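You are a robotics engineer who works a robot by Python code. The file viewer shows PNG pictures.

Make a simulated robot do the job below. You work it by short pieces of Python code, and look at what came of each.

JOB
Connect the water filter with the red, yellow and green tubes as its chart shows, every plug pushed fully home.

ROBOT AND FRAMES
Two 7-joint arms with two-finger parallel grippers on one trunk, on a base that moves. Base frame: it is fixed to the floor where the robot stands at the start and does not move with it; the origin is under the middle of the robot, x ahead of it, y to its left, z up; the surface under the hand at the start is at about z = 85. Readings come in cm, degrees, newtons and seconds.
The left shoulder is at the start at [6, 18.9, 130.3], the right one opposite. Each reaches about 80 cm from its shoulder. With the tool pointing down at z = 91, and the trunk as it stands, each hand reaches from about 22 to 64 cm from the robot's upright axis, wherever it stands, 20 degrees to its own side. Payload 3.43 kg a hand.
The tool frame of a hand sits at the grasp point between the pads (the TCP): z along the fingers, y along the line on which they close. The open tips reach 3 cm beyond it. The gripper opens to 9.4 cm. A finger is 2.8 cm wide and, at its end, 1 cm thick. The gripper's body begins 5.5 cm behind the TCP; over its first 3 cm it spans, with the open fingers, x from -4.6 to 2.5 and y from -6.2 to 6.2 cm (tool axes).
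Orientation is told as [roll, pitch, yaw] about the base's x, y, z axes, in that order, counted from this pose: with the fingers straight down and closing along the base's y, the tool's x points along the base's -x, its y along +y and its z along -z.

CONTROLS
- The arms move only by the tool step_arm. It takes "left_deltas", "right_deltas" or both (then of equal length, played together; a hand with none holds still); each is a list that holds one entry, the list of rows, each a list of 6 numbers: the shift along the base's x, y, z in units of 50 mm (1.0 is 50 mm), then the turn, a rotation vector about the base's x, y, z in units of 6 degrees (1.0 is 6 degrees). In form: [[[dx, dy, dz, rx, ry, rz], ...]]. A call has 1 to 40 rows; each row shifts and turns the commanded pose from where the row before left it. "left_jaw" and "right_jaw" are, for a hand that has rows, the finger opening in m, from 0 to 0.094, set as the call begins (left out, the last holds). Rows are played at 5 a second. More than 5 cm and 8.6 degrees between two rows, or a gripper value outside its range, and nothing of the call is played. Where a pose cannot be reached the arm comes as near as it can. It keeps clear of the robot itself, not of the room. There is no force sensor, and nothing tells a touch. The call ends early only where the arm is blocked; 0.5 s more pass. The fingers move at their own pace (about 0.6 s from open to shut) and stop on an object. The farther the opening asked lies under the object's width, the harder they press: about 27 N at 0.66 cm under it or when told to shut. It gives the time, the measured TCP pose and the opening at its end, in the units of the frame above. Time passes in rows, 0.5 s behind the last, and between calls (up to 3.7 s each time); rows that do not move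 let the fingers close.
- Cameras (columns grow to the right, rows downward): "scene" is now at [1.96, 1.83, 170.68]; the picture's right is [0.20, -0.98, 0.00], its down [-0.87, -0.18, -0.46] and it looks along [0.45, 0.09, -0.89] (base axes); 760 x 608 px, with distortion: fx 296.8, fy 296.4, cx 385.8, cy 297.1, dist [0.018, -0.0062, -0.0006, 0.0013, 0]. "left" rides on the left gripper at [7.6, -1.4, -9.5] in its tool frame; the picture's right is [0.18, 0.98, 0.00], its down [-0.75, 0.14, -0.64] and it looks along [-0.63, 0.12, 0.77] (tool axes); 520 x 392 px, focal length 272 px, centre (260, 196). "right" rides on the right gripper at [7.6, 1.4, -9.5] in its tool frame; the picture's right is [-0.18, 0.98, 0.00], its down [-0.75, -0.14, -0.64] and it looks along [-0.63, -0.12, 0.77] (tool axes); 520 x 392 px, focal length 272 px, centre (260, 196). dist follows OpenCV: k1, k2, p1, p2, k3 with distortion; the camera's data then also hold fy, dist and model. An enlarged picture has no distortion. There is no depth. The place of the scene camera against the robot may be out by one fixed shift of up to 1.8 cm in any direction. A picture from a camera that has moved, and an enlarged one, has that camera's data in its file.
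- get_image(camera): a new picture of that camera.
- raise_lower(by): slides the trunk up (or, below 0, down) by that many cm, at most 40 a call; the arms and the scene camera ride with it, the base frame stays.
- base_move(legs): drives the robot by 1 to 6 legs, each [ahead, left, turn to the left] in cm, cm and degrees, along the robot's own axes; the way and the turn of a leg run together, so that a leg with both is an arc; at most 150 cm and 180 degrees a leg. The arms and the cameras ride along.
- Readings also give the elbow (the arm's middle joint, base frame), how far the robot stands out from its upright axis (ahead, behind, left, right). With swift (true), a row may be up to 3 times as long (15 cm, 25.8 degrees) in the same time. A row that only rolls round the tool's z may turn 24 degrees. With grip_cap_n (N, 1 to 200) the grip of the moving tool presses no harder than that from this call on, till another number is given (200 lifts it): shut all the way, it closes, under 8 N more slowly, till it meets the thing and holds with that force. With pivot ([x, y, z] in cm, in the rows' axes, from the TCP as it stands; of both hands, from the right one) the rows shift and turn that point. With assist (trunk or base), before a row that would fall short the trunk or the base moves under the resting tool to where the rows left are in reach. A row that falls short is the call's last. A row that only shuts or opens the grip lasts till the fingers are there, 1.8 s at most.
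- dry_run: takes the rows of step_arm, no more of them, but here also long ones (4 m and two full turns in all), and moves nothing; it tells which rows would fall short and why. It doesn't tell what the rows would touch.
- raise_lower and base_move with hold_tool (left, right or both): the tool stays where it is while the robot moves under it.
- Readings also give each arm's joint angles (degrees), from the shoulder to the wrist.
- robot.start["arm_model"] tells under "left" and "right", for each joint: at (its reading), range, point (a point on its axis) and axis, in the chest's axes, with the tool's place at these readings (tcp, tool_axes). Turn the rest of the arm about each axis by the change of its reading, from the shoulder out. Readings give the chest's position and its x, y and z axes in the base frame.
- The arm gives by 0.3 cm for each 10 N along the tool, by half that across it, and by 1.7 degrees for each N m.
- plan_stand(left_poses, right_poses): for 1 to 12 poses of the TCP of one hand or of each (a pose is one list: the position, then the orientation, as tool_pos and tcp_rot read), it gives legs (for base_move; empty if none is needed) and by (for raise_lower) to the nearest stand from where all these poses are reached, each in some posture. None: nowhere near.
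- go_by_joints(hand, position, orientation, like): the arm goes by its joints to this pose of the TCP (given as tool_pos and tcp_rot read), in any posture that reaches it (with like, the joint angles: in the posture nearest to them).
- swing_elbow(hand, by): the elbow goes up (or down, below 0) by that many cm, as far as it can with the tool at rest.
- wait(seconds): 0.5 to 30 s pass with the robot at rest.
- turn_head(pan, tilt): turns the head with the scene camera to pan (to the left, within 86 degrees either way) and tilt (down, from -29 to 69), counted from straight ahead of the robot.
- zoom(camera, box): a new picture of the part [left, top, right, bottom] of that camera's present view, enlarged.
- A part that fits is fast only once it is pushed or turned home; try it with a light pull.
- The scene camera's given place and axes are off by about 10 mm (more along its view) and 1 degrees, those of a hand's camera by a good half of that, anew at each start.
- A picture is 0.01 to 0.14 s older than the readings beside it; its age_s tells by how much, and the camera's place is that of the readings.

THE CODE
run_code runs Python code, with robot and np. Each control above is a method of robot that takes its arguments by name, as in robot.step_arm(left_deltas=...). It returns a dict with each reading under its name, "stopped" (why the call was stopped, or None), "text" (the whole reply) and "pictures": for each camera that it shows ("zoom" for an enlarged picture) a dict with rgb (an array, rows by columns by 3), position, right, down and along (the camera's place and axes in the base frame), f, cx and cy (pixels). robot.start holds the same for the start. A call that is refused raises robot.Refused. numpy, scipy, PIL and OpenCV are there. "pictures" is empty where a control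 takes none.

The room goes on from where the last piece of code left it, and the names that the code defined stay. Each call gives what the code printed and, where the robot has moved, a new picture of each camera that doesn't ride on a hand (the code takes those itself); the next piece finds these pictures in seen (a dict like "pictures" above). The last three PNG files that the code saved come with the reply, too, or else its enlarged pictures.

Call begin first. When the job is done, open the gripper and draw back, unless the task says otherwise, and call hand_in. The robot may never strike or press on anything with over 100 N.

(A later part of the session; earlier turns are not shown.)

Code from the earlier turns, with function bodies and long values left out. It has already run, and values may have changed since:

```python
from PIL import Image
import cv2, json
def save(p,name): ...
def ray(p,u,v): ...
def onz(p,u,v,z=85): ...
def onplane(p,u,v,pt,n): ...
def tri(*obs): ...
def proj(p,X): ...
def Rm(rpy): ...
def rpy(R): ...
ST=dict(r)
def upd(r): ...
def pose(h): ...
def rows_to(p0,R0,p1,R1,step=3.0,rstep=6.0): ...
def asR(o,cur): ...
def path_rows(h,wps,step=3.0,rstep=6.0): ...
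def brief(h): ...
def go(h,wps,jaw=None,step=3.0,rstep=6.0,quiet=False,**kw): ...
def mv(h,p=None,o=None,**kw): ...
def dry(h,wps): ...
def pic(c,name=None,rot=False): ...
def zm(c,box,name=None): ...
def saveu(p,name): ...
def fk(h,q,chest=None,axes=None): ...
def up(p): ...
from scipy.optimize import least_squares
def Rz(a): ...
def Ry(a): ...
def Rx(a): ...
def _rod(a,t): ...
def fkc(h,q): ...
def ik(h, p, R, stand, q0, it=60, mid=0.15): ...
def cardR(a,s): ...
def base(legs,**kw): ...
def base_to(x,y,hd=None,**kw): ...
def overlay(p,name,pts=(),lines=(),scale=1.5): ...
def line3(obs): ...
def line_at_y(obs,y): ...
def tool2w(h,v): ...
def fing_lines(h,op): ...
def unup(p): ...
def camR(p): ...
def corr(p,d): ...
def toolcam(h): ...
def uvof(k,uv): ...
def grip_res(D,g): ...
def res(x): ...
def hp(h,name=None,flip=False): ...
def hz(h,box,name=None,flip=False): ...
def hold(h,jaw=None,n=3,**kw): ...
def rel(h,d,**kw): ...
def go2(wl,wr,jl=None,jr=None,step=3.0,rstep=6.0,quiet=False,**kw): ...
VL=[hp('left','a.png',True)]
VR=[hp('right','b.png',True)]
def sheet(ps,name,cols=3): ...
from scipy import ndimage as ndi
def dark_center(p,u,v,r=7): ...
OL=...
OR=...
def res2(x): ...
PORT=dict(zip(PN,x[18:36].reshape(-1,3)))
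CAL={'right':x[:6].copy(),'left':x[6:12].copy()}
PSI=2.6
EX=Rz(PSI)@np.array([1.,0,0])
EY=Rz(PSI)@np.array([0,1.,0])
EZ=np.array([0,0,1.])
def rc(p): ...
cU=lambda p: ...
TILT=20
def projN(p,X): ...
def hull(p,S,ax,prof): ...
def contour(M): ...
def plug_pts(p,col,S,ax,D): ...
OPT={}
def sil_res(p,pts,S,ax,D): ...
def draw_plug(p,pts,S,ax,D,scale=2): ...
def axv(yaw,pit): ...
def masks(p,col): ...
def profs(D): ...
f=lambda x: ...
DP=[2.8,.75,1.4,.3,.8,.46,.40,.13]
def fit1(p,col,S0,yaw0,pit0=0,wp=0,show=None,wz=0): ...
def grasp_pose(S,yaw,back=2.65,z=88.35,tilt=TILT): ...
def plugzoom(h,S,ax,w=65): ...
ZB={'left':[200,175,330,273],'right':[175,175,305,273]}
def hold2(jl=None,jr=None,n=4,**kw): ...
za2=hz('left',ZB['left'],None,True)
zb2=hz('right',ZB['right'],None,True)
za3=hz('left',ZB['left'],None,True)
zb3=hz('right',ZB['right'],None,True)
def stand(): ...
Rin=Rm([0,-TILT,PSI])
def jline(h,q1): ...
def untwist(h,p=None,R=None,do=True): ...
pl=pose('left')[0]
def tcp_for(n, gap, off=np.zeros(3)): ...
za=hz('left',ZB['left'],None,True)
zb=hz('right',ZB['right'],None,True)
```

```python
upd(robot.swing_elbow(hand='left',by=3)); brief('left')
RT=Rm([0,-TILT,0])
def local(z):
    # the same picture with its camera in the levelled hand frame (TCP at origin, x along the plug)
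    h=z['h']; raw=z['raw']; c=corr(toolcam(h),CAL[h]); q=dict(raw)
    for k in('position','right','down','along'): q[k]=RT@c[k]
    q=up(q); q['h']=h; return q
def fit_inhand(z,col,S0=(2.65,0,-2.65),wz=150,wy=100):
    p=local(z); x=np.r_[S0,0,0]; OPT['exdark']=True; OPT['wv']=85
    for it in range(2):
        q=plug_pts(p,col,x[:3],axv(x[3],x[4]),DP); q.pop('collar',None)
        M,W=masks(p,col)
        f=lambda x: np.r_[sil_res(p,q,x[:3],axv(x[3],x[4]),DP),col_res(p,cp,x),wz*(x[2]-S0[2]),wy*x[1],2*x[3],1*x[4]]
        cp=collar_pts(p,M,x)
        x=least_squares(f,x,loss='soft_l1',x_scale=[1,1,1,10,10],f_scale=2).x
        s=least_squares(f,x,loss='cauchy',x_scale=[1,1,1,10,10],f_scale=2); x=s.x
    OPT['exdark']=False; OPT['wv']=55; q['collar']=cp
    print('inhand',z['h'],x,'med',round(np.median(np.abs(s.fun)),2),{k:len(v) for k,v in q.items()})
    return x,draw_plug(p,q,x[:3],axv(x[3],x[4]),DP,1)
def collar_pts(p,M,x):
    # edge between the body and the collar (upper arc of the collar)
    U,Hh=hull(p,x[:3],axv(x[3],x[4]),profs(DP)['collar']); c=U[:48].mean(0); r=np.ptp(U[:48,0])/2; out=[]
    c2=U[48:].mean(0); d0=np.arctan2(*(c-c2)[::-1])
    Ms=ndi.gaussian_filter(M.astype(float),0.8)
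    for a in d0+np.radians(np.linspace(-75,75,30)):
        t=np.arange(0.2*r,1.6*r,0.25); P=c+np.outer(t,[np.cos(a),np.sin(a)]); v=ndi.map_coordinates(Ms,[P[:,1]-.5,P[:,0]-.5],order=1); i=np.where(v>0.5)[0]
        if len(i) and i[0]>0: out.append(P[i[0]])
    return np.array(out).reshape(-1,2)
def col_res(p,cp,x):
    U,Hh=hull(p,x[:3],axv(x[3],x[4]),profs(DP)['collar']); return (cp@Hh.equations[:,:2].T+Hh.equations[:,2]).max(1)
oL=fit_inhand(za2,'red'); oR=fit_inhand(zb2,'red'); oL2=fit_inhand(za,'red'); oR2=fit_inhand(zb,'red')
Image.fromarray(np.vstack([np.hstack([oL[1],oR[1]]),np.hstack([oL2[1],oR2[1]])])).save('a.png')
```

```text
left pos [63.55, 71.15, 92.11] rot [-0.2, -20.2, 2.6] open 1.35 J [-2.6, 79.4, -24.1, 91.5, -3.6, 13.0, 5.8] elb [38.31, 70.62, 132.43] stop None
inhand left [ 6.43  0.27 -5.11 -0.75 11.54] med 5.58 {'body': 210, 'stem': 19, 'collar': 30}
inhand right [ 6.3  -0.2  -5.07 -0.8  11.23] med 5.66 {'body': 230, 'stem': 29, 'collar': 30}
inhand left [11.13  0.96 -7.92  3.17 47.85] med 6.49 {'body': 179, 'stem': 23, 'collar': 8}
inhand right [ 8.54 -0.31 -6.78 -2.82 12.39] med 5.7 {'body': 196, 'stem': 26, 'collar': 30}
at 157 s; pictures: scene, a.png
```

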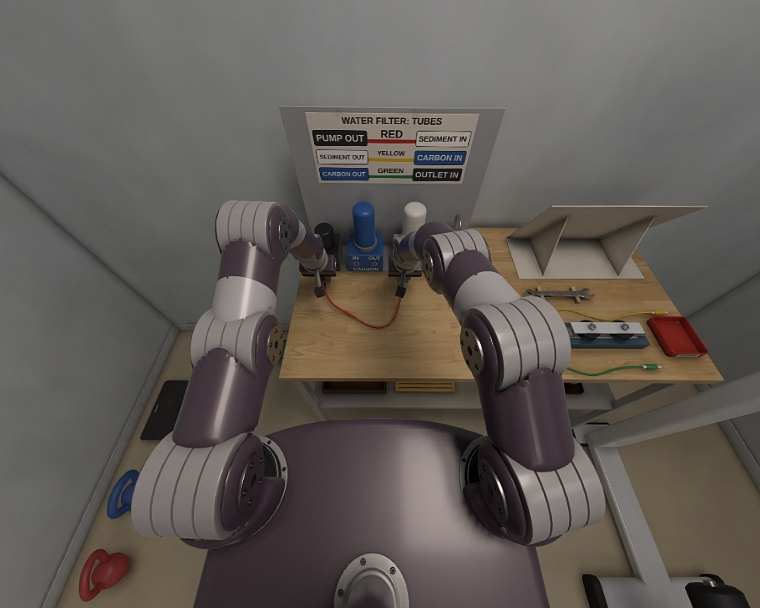

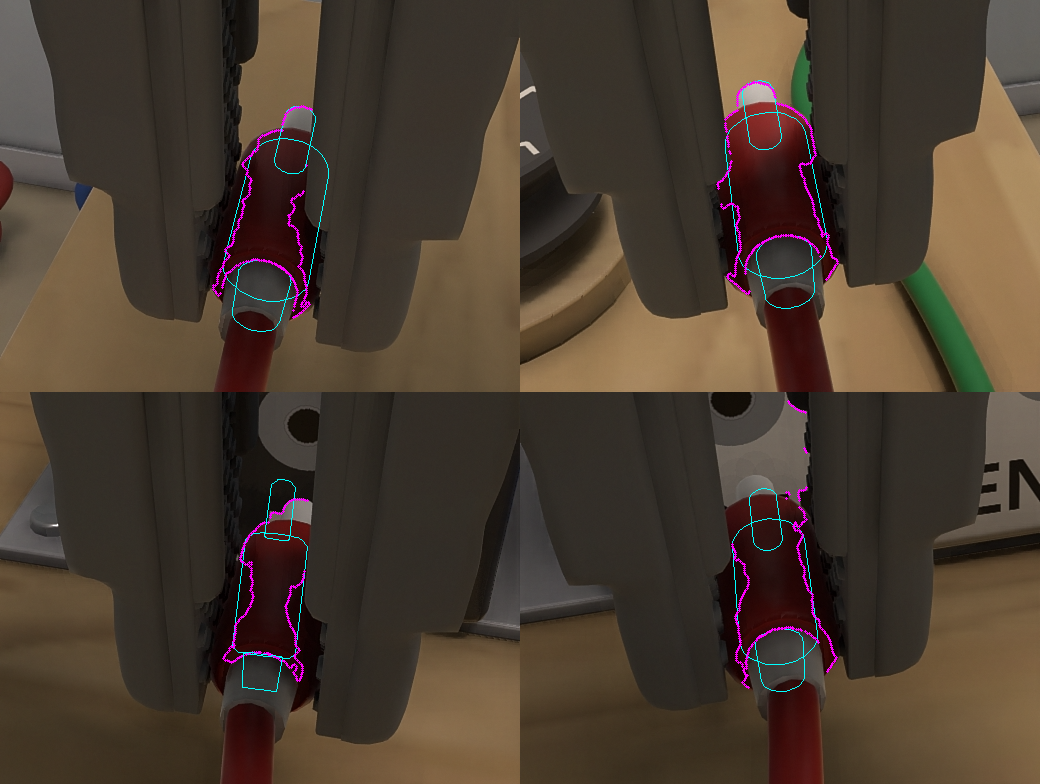

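```python
def colorness(p,col):
    im=p['rgb'].astype(float); r,g,b=im[...,0],im[...,1],im[...,2]
    v={'red':(r-g)/(r+g+12),'green':(g-r)/(r+g+12),'yellow':(g-b)/(g+b+12)}[col]
    return ndi.gaussian_filter(v,1.0)
def circ3(S,ax,s,r,angs):
    e1=np.cross([0,0,1.],ax); e1/=np.linalg.norm(e1); e2=np.cross(ax,e1)   # e1 left, e2 up
    a=np.radians(angs); return S+ax*s+r*(np.outer(np.sin(a),e1)+np.outer(np.cos(a),e2))
def edge_pts(F,U,c,sign,rng=9):
    out=[]
    for u in U:
        n=(u-c)/np.linalg.norm(u-c); t=np.arange(-rng,rng+.01,0.25); P=u+np.outer(t,n)
        v=ndi.map_coordinates(F,[P[:,1]-.5,P[:,0]-.5],order=1); g=sign*np.gradient(ndi.gaussian_filter1d(v,2)); out.append(P[np.argmax(g)])
    return np.array(out)
def fit_inhand(z,col,S0=(2.65,0,-2.66),wz=300,wp=3,span=45):
    p=local(z); x=np.r_[S0,0,0]; F=colorness(p,col); Gy=ndi.gaussian_filter(p['rgb'][...,2].astype(float),1.0)
    for rng in(12,5):
        S,ax=x[:3],axv(x[3],x[4]); A=np.linspace(-span,span,15); q={}
        q['body']=edge_pts(F,projN(p,circ3(S,ax,-.1,.75,A)),projN(p,(S-.1*ax)[None])[0],-1,rng)
        q['collar']=edge_pts(F,projN(p,circ3(S,ax,-2.8,.46,A*1.6)),projN(p,(S-2.8*ax)[None])[0],1,rng)
        q['stem']=edge_pts(Gy,projN(p,circ3(S,ax,1.3,.3,A*1.4)),projN(p,(S+1.3*ax)[None])[0],-1,rng)
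        f=lambda x: np.r_[sil_res(p,q,x[:3],axv(x[3],x[4]),DP)-0.5,wz*(x[2]-S0[2]),30*x[1],1*x[3],wp*x[4]]
        s=least_squares(f,x,loss='soft_l1',x_scale=[1,1,1,10,10],f_scale=1); x=s.x
    print('inhand',z['h'],x,'med',round(np.median(np.abs(s.fun)),2),'tip',x[:3]+1.4*axv(x[3],x[4]))
    return x,draw_plug(p,q,x[:3],axv(x[3],x[4]),DP,1)
oL=fit_inhand(za2,'red'); oR=fit_inhand(zb2,'red'); oL2=fit_inhand(za3,'red'); oR2=fit_inhand(zb3,'red')
Image.fromarray(np.vstack([np.hstack([oL[1],oR[1]]),np.hstack([oL2[1],oR2[1]])])).save('a.png')
```

```text
inhand left [ 2.75 -0.01 -2.66 -0.22 -0.34] med 0.32 tip [ 4.15 -0.02 -2.67]
inhand right [ 2.4  -0.01 -2.66 -0.95 -0.65] med 0.21 tip [ 3.8  -0.03 -2.68]
inhand left [ 2.74  0.01 -2.66  0.36 -0.38] med 0.43 tip [ 4.14  0.02 -2.67]
inhand right [ 2.39 -0.01 -2.66 -1.07 -0.76] med 0.2 tip [ 3.79 -0.04 -2.68]
at 157 s; pictures: a.png
```

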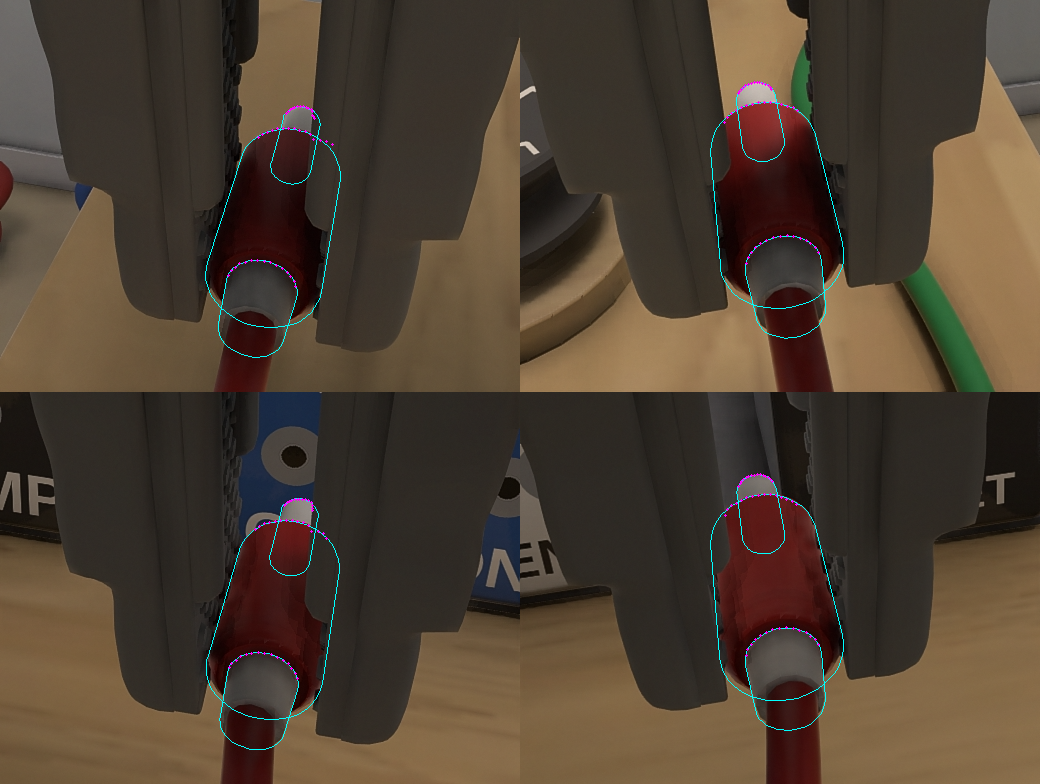

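```python
INH={'left':np.array([2.7,0,-2.65]),'right':np.array([2.5,-0.02,-2.72])}
CMD={}
def tcp_for(h,n,gap):   # gap = stem tip to face
    return PORT[n]-(gap+1.4)*EX-Rz(PSI)@INH[h]
ZP={'left':[235,160,315,220],'right':[195,158,275,218]}
def port_fit(z,C0,rr=None,local_frame=True,nrm=np.array([1.,0,0])):
    p=local(z) if local_frame else z; g=ndi.gaussian_filter(p['rgb'].astype(float).mean(2),1.2)
    c=proj(p,C0); k=p['f']/np.linalg.norm(C0-p['position'])
    b=ndi.uniform_filter(g,int(.35*k)); yy,xx=np.mgrid[:g.shape[0],:g.shape[1]]
    ring=ndi.uniform_filter(g,int(1.0*k)); j=np.unravel_index(np.argmin(np.where(np.hypot(xx-c[0],yy-c[1])<0.55*k,b/ring,1e9)),b.shape)
    C=onplane(p,j[1]+.5,j[0]+.5,C0,nrm); A=np.arange(0,360,9.); r0=rr or (RH,RR)
    def resid(C,r,P):
        X=np.array([onplane(p,u,v,C,nrm) for u,v in P]); return (np.linalg.norm(X-C,axis=1)-r)*k
    for rng in(0.15*k,0.06*k):
        cc=proj(p,C); P1=edge_pts(g,projN(p,circ3(C,nrm,0,r0[0],A)),cc,1,rng)
        U=projN(p,circ3(C,nrm,0,r0[1],A)); Pa=edge_pts(g,U,cc,1,rng); Pb=edge_pts(g,U,cc,-1,rng)
        gm=np.hypot(*np.gradient(g)); s=lambda P: ndi.map_coordinates(gm,[P[:,1]-.5,P[:,0]-.5],order=1)
        P2=np.where((s(Pa)>s(Pb))[:,None],Pa,Pb)
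        f=lambda x: np.r_[resid(np.r_[C0[0],x[:2]] if local_frame else C+x[0]*EY+x[1]*EZ,x[2],P1),resid(np.r_[C0[0],x[:2]] if local_frame else C+x[0]*EY+x[1]*EZ,x[3],P2)]
        so=least_squares(f,np.r_[C[1:] if local_frame else [0,0],r0],loss='cauchy'); x=so.x
        C=np.r_[C0[0],x[:2]] if local_frame else C+x[0]*EY+x[1]*EZ; r0=x[2:]
    im=p['rgb'].copy()
    for r in r0: cv2.polylines(im,[projN(p,circ3(C,nrm,0,r,A)).astype(np.int32)],True,(0,255,255),1)
    return C,r0,im
RH,RR=0.33,0.85
def port_local(h,n):
    t,R=pose(h); return RT@R.T@(PORT[n]-t)
def look_port(h,n):
    z=hz(h,ZP[h],None,True); C0=port_local(h,n); C,r,im=port_fit(z,C0)
    print(h,n,'expected',C0,'seen',C,'radii',np.round(r,3),'plug',INH[h],'err y,z',(C-INH[h])[1:]); return C,r,im,z
go2([(tcp_for('left','pump',1.5),Rin)],[(tcp_for('right','sin',1.5),Rin)],step=0.7)
a=look_port('left','pump'); b=look_port('right','sin')
Image.fromarray(np.hstack([a[2],b[2]])).save('a.png')
```

```text
left pos [65.0, 71.35, 92.33] rot [-0.2, -20.2, 2.6] open 1.35 J [-2.3, 81.2, -24.4, 86.7, -2.6, 16.1, 4.5] elb [38.91, 70.63, 131.23] stop None
right pos [66.24, 46.68, 92.42] rot [-0.3, -19.9, 2.8] open 1.35 J [-12.5, 57.6, 32.6, 43.9, -10.1, 26.7, 20.8] elb [37.85, 40.66, 127.99] stop None
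left pump expected [ 5.55 -0.01 -2.78] seen [ 5.55  0.17 -2.72] radii [0.27 0.84] plug [ 2.7   0.   -2.65] err y,z [ 0.17 -0.07]
right sin expected [ 5.54  0.15 -2.92] seen [ 5.54  0.18 -2.95] radii [0.35 0.96] plug [ 2.5  -0.02 -2.72] err y,z [ 0.2  -0.23]
at 158 s; pictures: scene, a.png
```

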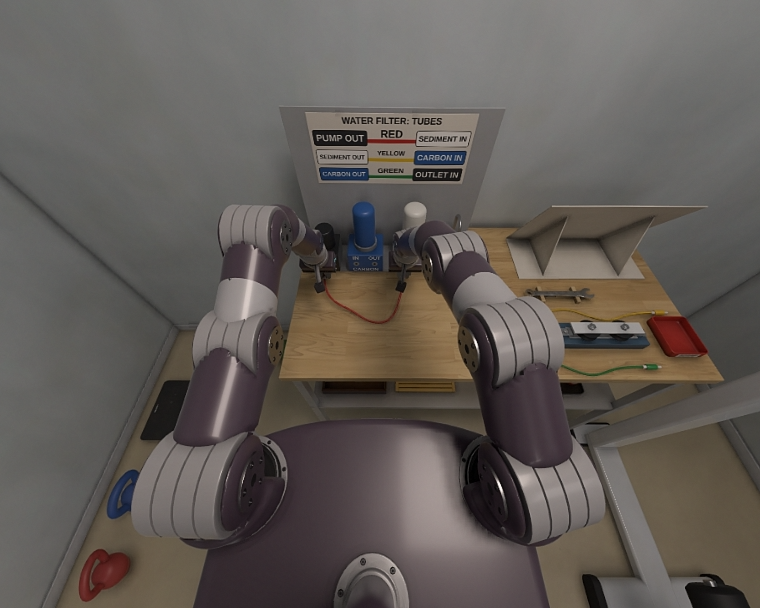

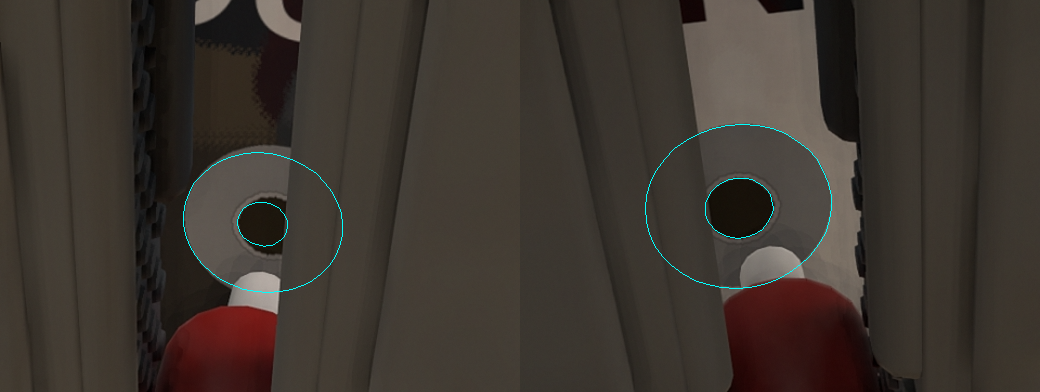

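```python
RH,RR=0.35,0.95
rs=[]
for h,Vs,Os in(('left',VL,OL),('right',VR,OR)):
    for p,O in zip(Vs,Os):
        q=rc(p); s=4; q['rgb']=cv2.resize(q['rgb'],None,fx=s,fy=s,interpolation=cv2.INTER_CUBIC)
        for n in O:
            if np.linalg.norm(PORT[n]-q['position'])>24: continue
            c=proj(q,PORT[n]); w=dict(q); u0,v0=int(c[0]*s-100),int(c[1]*s-100)
            if u0<0 or u0>1880: continue
            w['rgb']=q['rgb'][v0:v0+200,u0:u0+200]; w['f']=q['f']*s; w['cx']=q['cx']*s-u0; w['cy']=q['cy']*s-v0
            rs.append(port_fit(w,PORT[n],local_frame=False,nrm=EX)[1])
rs=np.array(rs); print(np.round(np.median(rs,0),3),np.round(np.percentile(rs,[25,75],axis=0),3),len(rs))
def port_fit2(z,C0,wx=15):
    p=local(z); h=z['h']; g=ndi.gaussian_filter(p['rgb'].astype(float).mean(2),1.2); nrm=np.array([1.,0,0])
    c=proj(p,C0); k=p['f']/np.linalg.norm(C0-p['position']); yy,xx=np.mgrid[:g.shape[0],:g.shape[1]]
    b=ndi.uniform_filter(g,int(.4*k)); ring=ndi.uniform_filter(g,int(1.0*k)); j=np.unravel_index(np.argmin(np.where(np.hypot(xx-c[0],yy-c[1])<0.5*k,b/ring,1e9)),b.shape)
    C=onplane(p,j[1]+.5,j[0]+.5,C0,nrm); gm=np.hypot(*np.gradient(g)); s=lambda P: ndi.map_coordinates(gm,[P[:,1]-.5,P[:,0]-.5],order=1)
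    A1=np.arange(-20,200,8.) if h=='left' else np.arange(-200,40,8.); A2=np.arange(-10,140,5.) if h=='left' else np.arange(-140,15,5.)
    def resid(C,r,P):
        X=np.array([onplane(p,u,v,C,nrm) for u,v in P]); return (np.linalg.norm(X-C,axis=1)-r)*k
    for rng in(0.2*k,0.1*k,0.05*k):
        cc=proj(p,C); P1=edge_pts(g,projN(p,circ3(C,nrm,0,RH,A1)),cc,1,rng)
        U=projN(p,circ3(C,nrm,0,RR,A2)); Pa=edge_pts(g,U,cc,1,rng); Pb=edge_pts(g,U,cc,-1,rng); P2=Pa if np.median(s(Pa))>np.median(s(Pb)) else Pb
        f=lambda x: np.r_[resid(x,RH,P1),resid(x,RR,P2),wx*(x[0]-C0[0])]
        C=least_squares(f,C,loss='soft_l1').x
    im=p['rgb'].copy()
    for r in (RH,RR): cv2.polylines(im,[projN(p,circ3(C,nrm,0,r,np.arange(0,360,9.))).astype(np.int32)],True,(0,255,255),1)
    for u in np.vstack([P1,P2]): cv2.circle(im,(int(u[0]),int(u[1])),1,(255,0,255),-1)
    return C,im
for h,n,z in(('left','pump',a[3]),('right','sin',b[3])):
    for wx in(1000,1): print(h,wx,port_local(h,n),port_fit2(z,port_local(h,n),wx)[0])
Image.fromarray(np.hstack([port_fit2(a[3],port_local('left','pump'),1000)[1],port_fit2(b[3],port_local('right','sin'),1000)[1]])).save('a.png')
```

```text
[0.33 0.95] [[0.33 0.95]
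 [0.33 0.95]] 2
left 1000 [ 5.55 -0.01 -2.78] [ 5.55  0.06 -2.73]
left 1 [ 5.55 -0.01 -2.78] [ 5.68  0.07 -2.8 ]
right 1000 [ 5.54  0.15 -2.92] [ 5.54  0.17 -2.94]
right 1 [ 5.54  0.15 -2.92] [ 5.35  0.19 -2.84]
at 158 s; pictures: a.png
```

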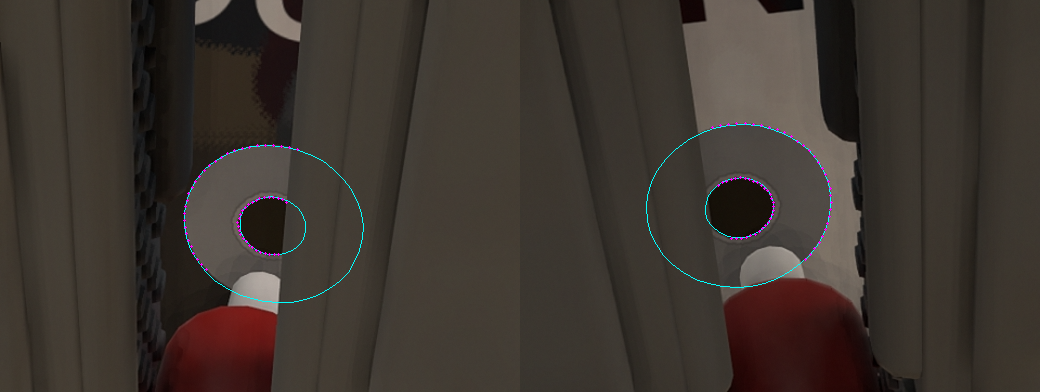

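```python
def nudge(dl=None,dr=None,n=None,step=0.4,jl=None,jr=None,tail=1,**kw):
    a={}; ds=[np.linalg.norm(d) for d in(dl,dr) if d is not None]; n=n or int(max(1,np.ceil(max(ds)/step)))
    for h,d,j in(('left',dl,jl),('right',dr,jr)):
        if d is None: continue
        w=Rz(PSI)@np.array(d,float); a[h+'_deltas']=[[list(map(float,np.r_[w/n/5,0,0,0]))]*n+[[0.]*6]*tail]
        if j is not None: a[h+'_jaw']=j/100
    r=upd(robot.step_arm(**a,**kw))
    for h,d in(('left',dl),('right',dr)):
        if d is not None: print(h,ST[h+'_tool_pos'],ST[h+'_tcp_rot'],ST[h+'_opening'],r['stopped'])
    return r
def look_port(h,n):
    z=hz(h,ZP[h],None,True); C0=port_local(h,n); C,im=port_fit2(z,C0,15)
    print(h,n,'expected',C0,'seen',C,'gap',round(C[0]-INH[h][0]-1.4,2),'err y,z',(C-INH[h])[1:]); return C,im,z
INH={'left':np.array([2.75,0,-2.66]),'right':np.array([2.40,-0.03,-2.67])}
nudge([0.5,0.06,-0.11],[0.5,0.21,-0.18])
a=look_port('left','pump'); b=look_port('right','sin')
Image.fromarray(np.hstack([a[1],b[1]])).save('a.png')
```

```text
left [65.52, 71.52, 92.2] [-0.2, -20.2, 2.6] 1.35 None
right [66.82, 47.01, 92.16] [-0.3, -19.8, 2.8] 1.35 None
left pump expected [ 5.03 -0.15 -2.65] seen [ 5.23  0.02 -2.81] gap 1.08 err y,z [ 0.02 -0.15]
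right sin expected [ 4.95 -0.15 -2.66] seen [ 4.87 -0.1  -2.64] gap 1.07 err y,z [-0.07  0.03]
at 159 s; pictures: scene, a.png
```

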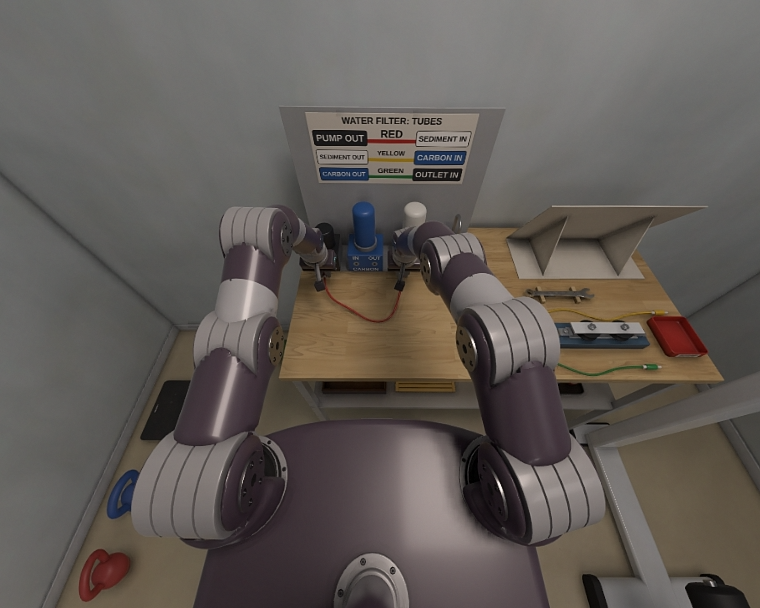

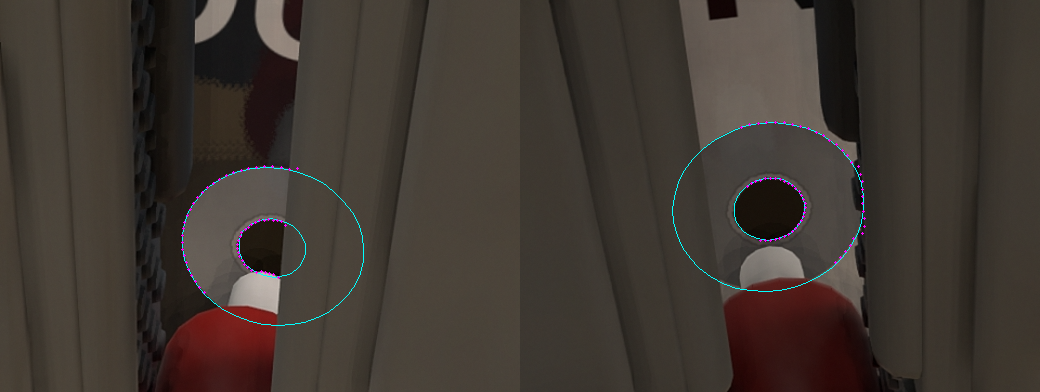

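```python
nudge([0.55,0.02,-0.12],[0.6,-0.06,0.02])
a=look_port('left','pump'); b=look_port('right','sin')
Image.fromarray(np.hstack([a[1],b[1]])).save('a.png')
```

```text
left [66.07, 71.6, 92.24] [-0.1, -20.2, 2.6] 1.35 None
right [67.31, 47.04, 92.19] [-0.3, -19.9, 2.8] 1.35 None
left pump expected [ 4.47 -0.22 -2.68] seen [ 4.56 -0.06 -2.58] gap 0.41 err y,z [-0.06  0.08]
right sin expected [ 4.45 -0.16 -2.7 ] seen [ 2.61  0.13 -1.58] gap -1.19 err y,z [0.16 1.09]
at 160 s; pictures: scene, a.png
```

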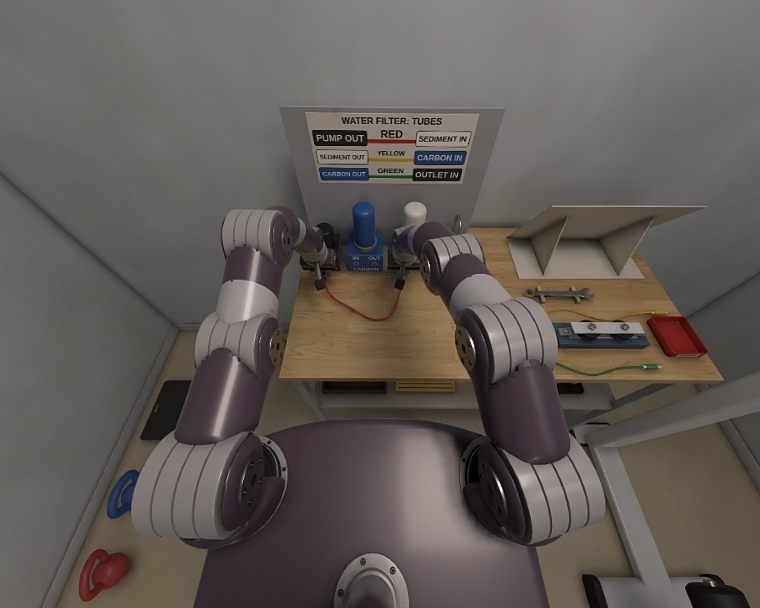

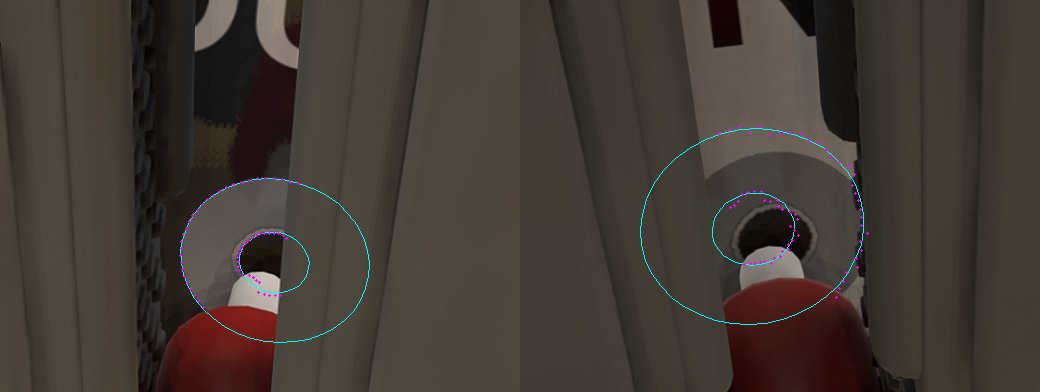

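```python
def zz(h): return hz(h,ZP[h],None,True)
nudge([0.5,-0.03,0.02],[0.5,0,0],step=0.25)
s1=[zz('left'),zz('right')]
nudge([0.5,0,0],[0.5,0,0],step=0.25)
s2=[zz('left'),zz('right')]
sheet(s1+s2,'a.png',2)
```

```text
left [66.63, 71.52, 92.15] [0.0, -20.3, 2.7] 1.35 None
right [67.75, 46.93, 92.28] [-0.3, -19.8, 2.9] 1.35 None
left [66.95, 71.55, 92.15] [0.0, -19.9, 2.8] 1.35 None
right [68.06, 47.03, 92.25] [-0.5, -19.8, 2.7] 1.35 None
at 162 s; pictures: scene, a.png
```

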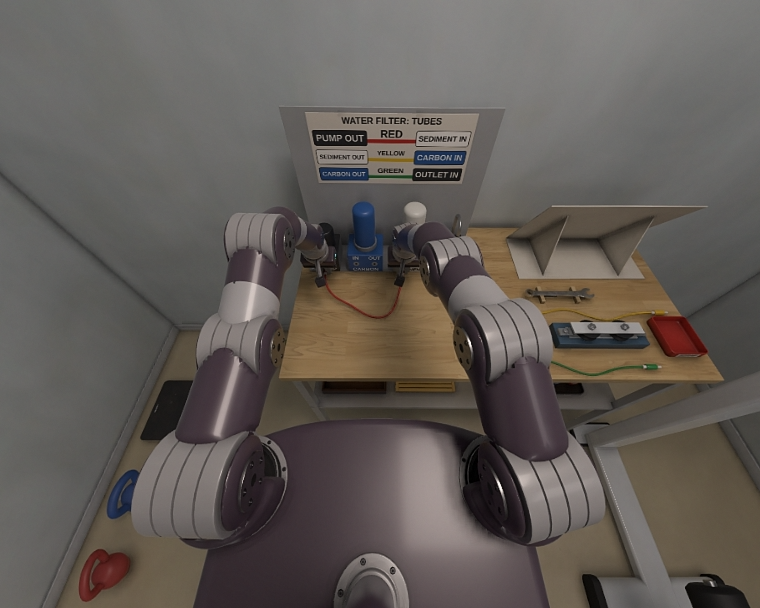

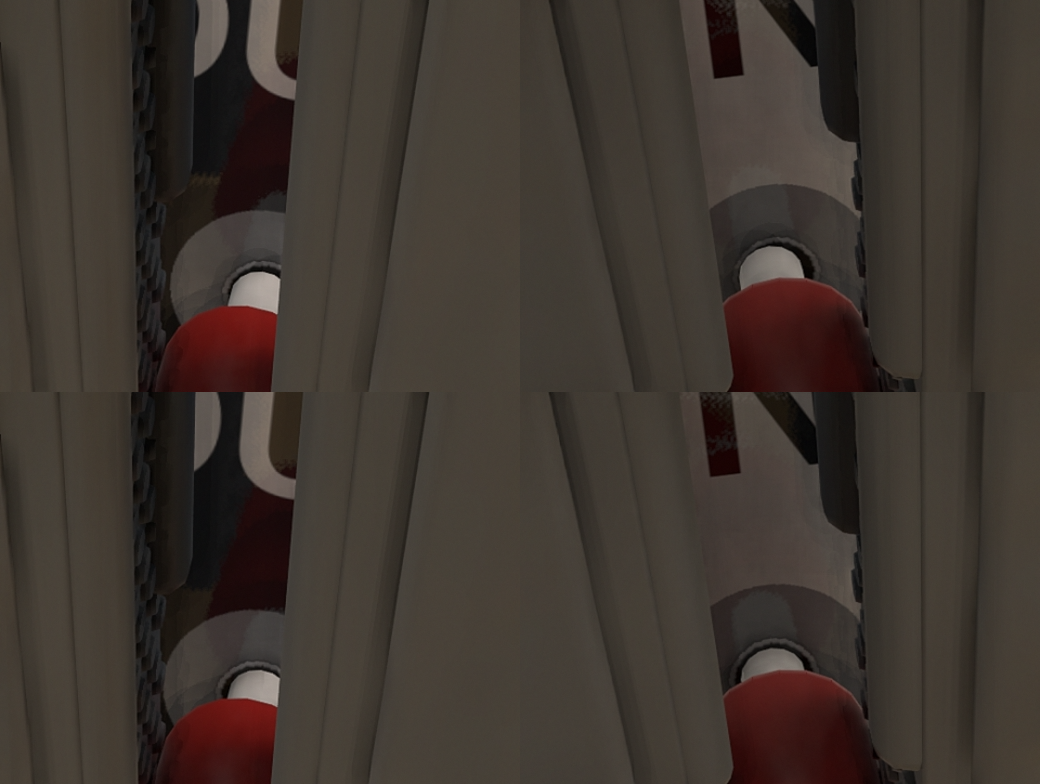

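```python
nudge([0.3,0,0],[0.3,0,0],step=0.15)
s1=[zz('left'),zz('right')]
nudge([0.3,0,0],[0.3,0,0],step=0.15)
s2=[zz('left'),zz('right')]
sheet(s1+s2,'a.png',2)
```

```text
left [67.18, 71.64, 92.12] [0.0, -19.8, 2.8] 1.35 None
right [68.34, 46.94, 92.2] [-0.4, -19.4, 2.7] 1.35 None
left [67.41, 71.55, 92.19] [0.1, -19.8, 2.9] 1.35 None
right [68.74, 46.89, 92.19] [-0.5, -19.5, 2.6] 1.35 None
at 163 s; pictures: scene, a.png
```

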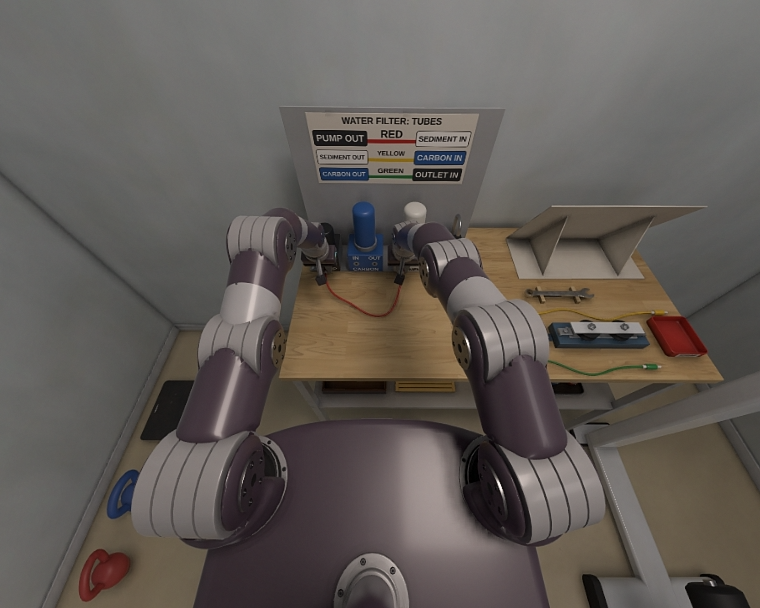

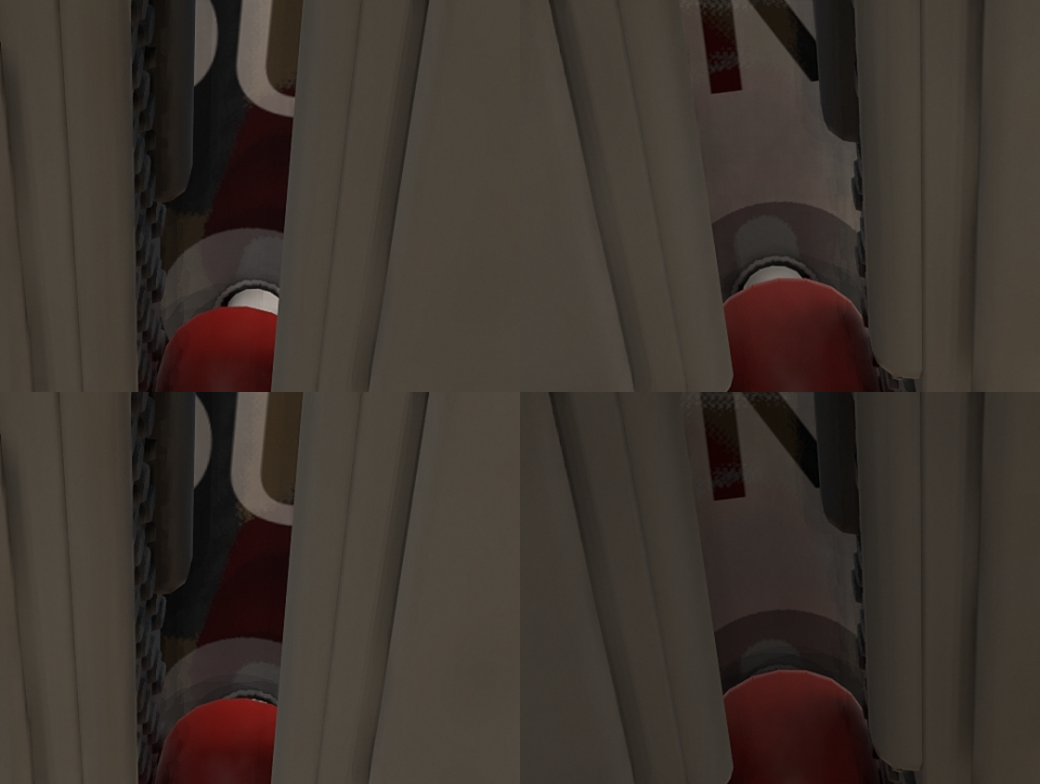

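```python
def tops(z,col):
    # rows of the ring's top edge and of the body's front edge, in the middle columns
    c=260 if z['h']=='left' else 255; im=z['rgb'].astype(float); F=colorness(z,col)[:,c-8:c+8].mean(1); g=ndi.gaussian_filter1d(im[:,c-8:c+8].mean((1,2)),1.2)
    b=200+np.argmax(np.gradient(F)[200:370]); d=np.abs(np.gradient(g)); r=170+np.argmax(d[170:b-8]); return int(r),int(b)
S=[]
for d in(0.35,0.35,0.25):
    nudge([d,0,0],[d,0,0],step=0.15)
    s=[zz('left'),zz('right')]; S.append(s); print([tops(z,'red') for z in s])
sheet([s[0] for s in S]+[s[1] for s in S],'a.png',3)
```

```text
left [67.64, 71.47, 92.14] [0.2, -19.4, 2.9] 1.35 None
right [68.86, 46.98, 92.23] [-0.5, -19.2, 2.6] 1.35 None
[(254, 309), (226, 278)]
left [68.05, 71.56, 92.11] [0.1, -19.6, 2.6] 1.35 None
right [69.19, 46.97, 92.11] [-0.5, -19.2, 2.6] 1.35 None
[(280, 309), (248, 281)]
left [68.13, 71.64, 92.23] [0.1, -19.6, 2.7] 1.35 None
right [69.4, 46.93, 92.05] [-0.6, -19.2, 2.6] 1.35 None
[(284, 308), (253, 277)]
at 166 s; pictures: scene, a.png
```

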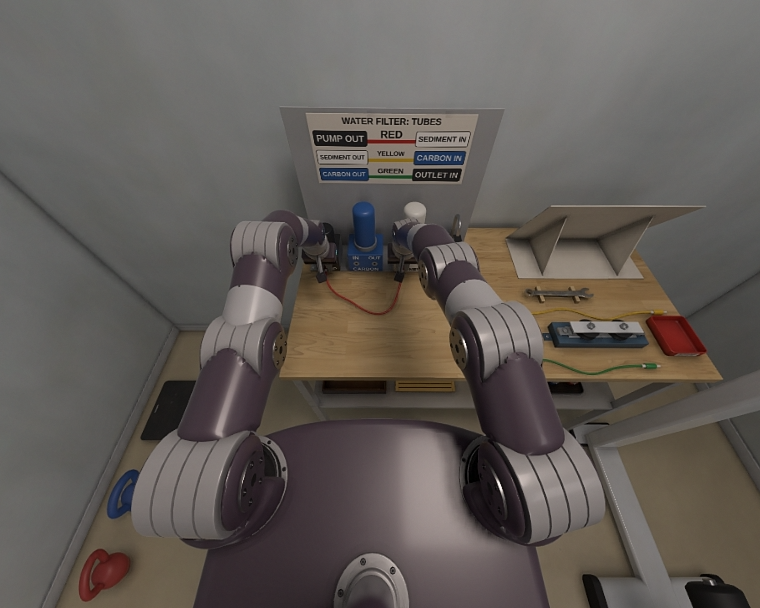

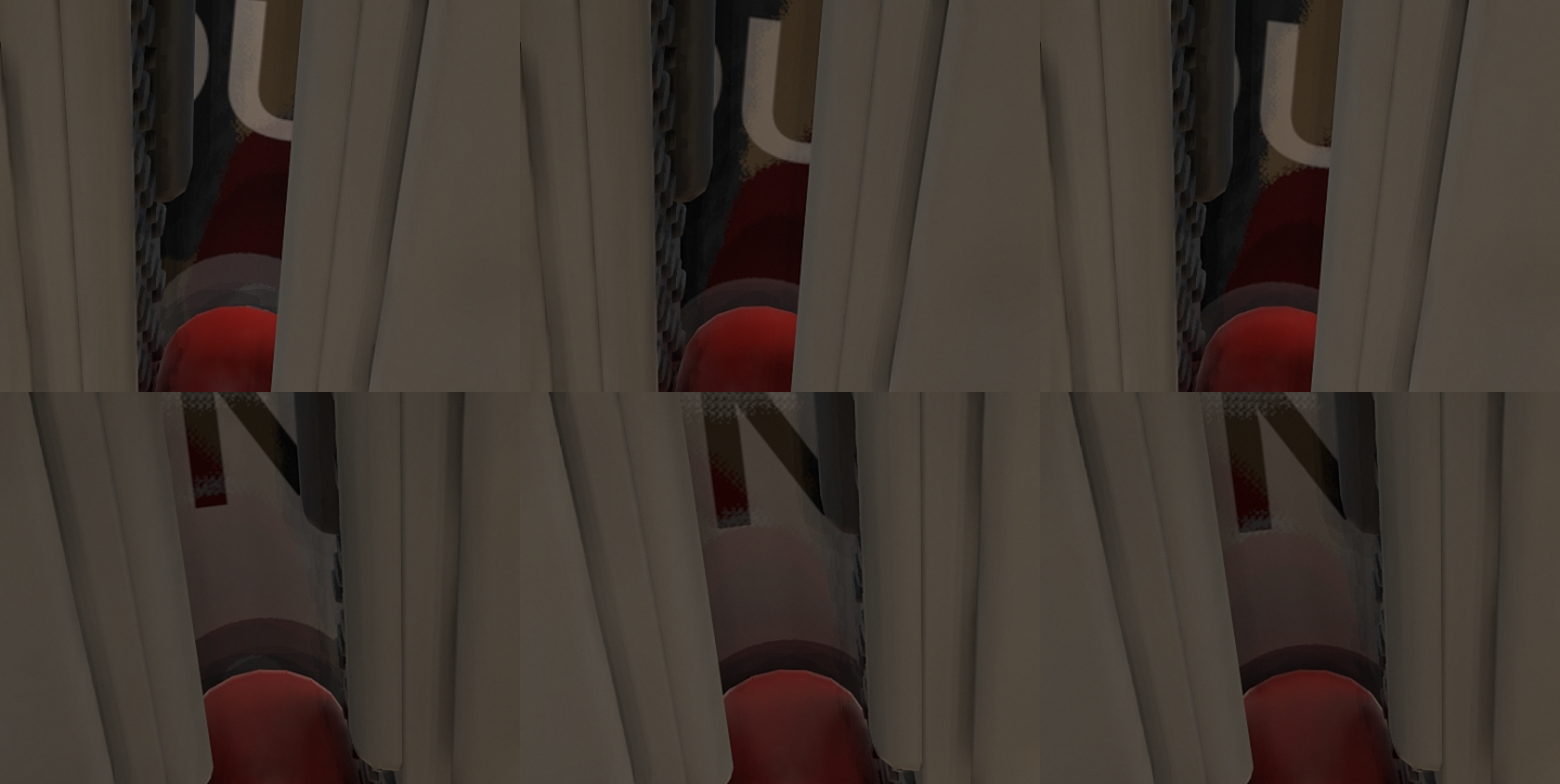

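```python
for d in(0.2,-0.55,-0.3):
    nudge([d,0,0],[d,0,0],step=0.15)
    s=[zz('left'),zz('right')]; print(d,[tops(z,'red') for z in s])
sheet(s,'a.png',2)
```

```text
left [68.14, 71.64, 92.24] [0.1, -19.4, 2.7] 1.35 None
right [69.41, 46.93, 92.06] [-0.6, -19.0, 2.7] 1.35 None
0.2 [(284, 309), (254, 280)]
left [68.12, 71.65, 92.22] [0.0, -19.9, 2.6] 1.35 None
right [69.39, 46.92, 92.04] [-0.4, -19.5, 2.9] 1.35 None
-0.55 [(284, 309), (253, 278)]
left [68.1, 71.63, 92.2] [0.0, -20.2, 2.8] 1.35 None
right [69.37, 46.93, 92.02] [-0.5, -19.8, 2.5] 1.35 None
-0.3 [(283, 309), (252, 277)]
at 168 s; pictures: scene, a.png
```

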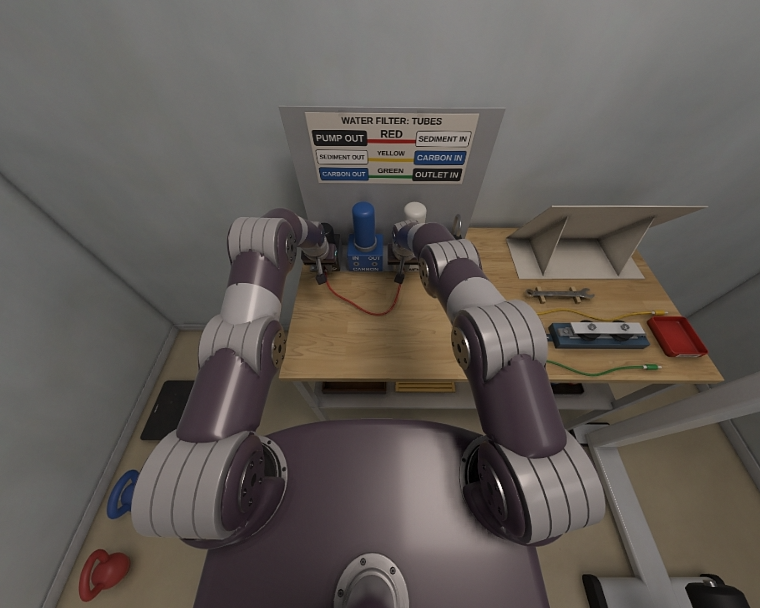

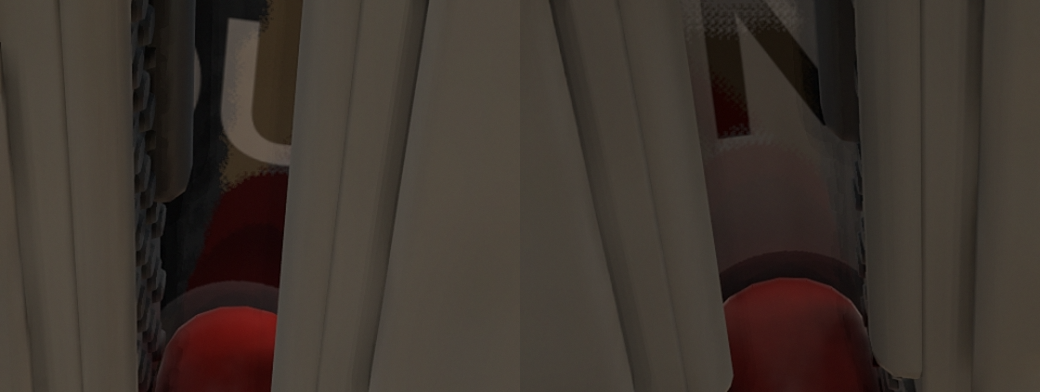

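```python
nudge([0.12,0,0],[0.12,0,0])
hold2(2.8,2.8,n=3)
nudge([-1.5,0,5],[-1.5,0,5],step=1.2)
go2([([62,66,100],[0,-5,40])],[([63,43,100],[0,-5,40])],jl=9,jr=9)
def view_port(h,n,w=42):
    p=hp(h,None,True); c=proj(p,PORT[n]-1.2*EX); c=np.clip(c,[w,w*.754],[520-w,392-w*.754]); z=hz(h,[c[0]-w,c[1]-w*.754,c[0]+w,c[1]+w*.754],None,True); return z
i1=view_port('left','pump'); i2=view_port('right','sin')
Image.fromarray(np.vstack([np.hstack([i1['rgb'],i2['rgb']]),np.hstack([draw_plug(i1,None,PORT['pump'],EX,DP,1),draw_plug(i2,None,PORT['sin'],EX,DP,1)])])).save('a.png')
```

```text
left [68.1, 71.65, 92.2] [0.0, -20.2, 2.6] 1.35 None
right [69.37, 46.91, 92.02] [-0.4, -19.8, 2.7] 1.35 None
left pos [68.05, 71.6, 92.19] rot [-0.1, -20.1, 2.6] open 2.74 J [-2.1, 86.3, -24.5, 74.1, -1.5, 23.8, 3.2] elb [39.07, 71.0, 128.75] stop None
right pos [69.31, 47.11, 92.14] rot [-0.4, -19.8, 2.6] open 2.77 J [-12.1, 68.2, 23.5, 35.1, -8.0, 34.0, 18.1] elb [39.21, 40.79, 124.93] stop None
left [66.42, 71.61, 97.16] [-0.1, -20.1, 2.6] 2.74 None
right [67.81, 47.17, 97.14] [-0.4, -19.8, 2.6] 2.77 None
left pos [62.33, 66.06, 99.95] rot [0.3, -5.1, 39.9] open 8.97 J [-9.2, 74.6, -22.0, 77.3, -5.3, 46.7, 50.0] elb [37.71, 67.49, 135.26] stop None
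right pos [62.93, 42.72, 99.95] rot [0.3, -5.1, 40.2] open 8.94 J [-6.7, 51.2, 26.6, 49.1, 3.8, 48.8, -33.1] elb [37.63, 37.82, 133.93] stop None
at 173 s; pictures: scene, a.png
```

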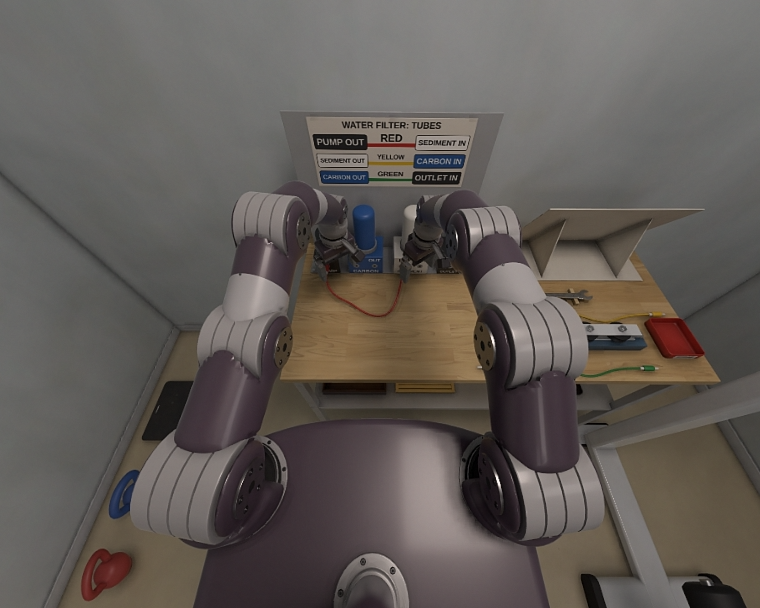

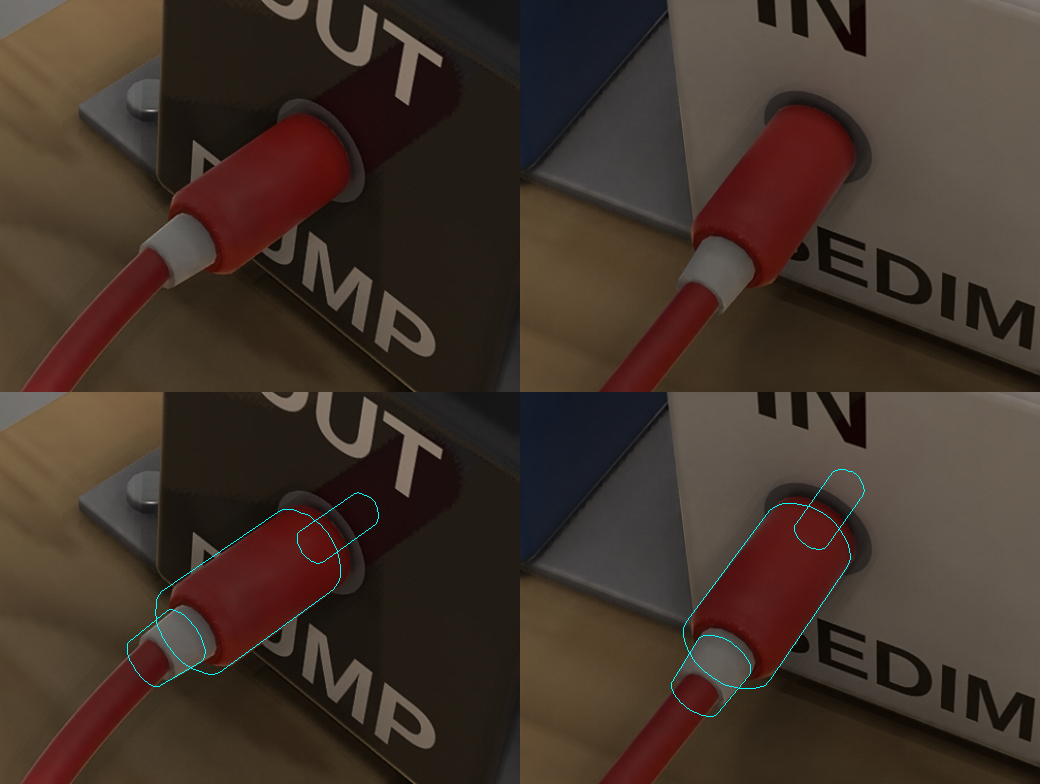

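```python
go2([([55,70,104],[0,-5,2.6]),([46,74,104],[0,-5,2.6])],[([55,36,104],[0,-5,2.6]),([46,31,104],[0,-5,2.6])],jl=5,jr=5)
upd(robot.raise_lower(by=6))
Sa=pic('scene','a.png')
base_to(4,0,2.6)
upd(robot.turn_head(pan=-15,tilt=55))
Sb=pic('scene')
print(ST['chest position'])
```

```text
left pos [45.88, 73.93, 103.71] rot [-0.2, -4.8, 2.6] open 4.97 J [2.5, 43.2, -13.1, 125.7, 1.0, 19.2, -3.6] elb [29.7, 72.6, 147.68] stop None
right pos [46.48, 30.99, 103.94] rot [-0.3, -4.8, 2.6] open 4.94 J [5.9, 8.8, 47.5, 92.3, 0.7, 26.5, -6.4] elb [27.3, 31.88, 146.1] stop None
base [4.23, -0.16, 3.1] stop None
[4.36, -0.3, 130.16]
at 182 s; pictures: scene, a.png
```

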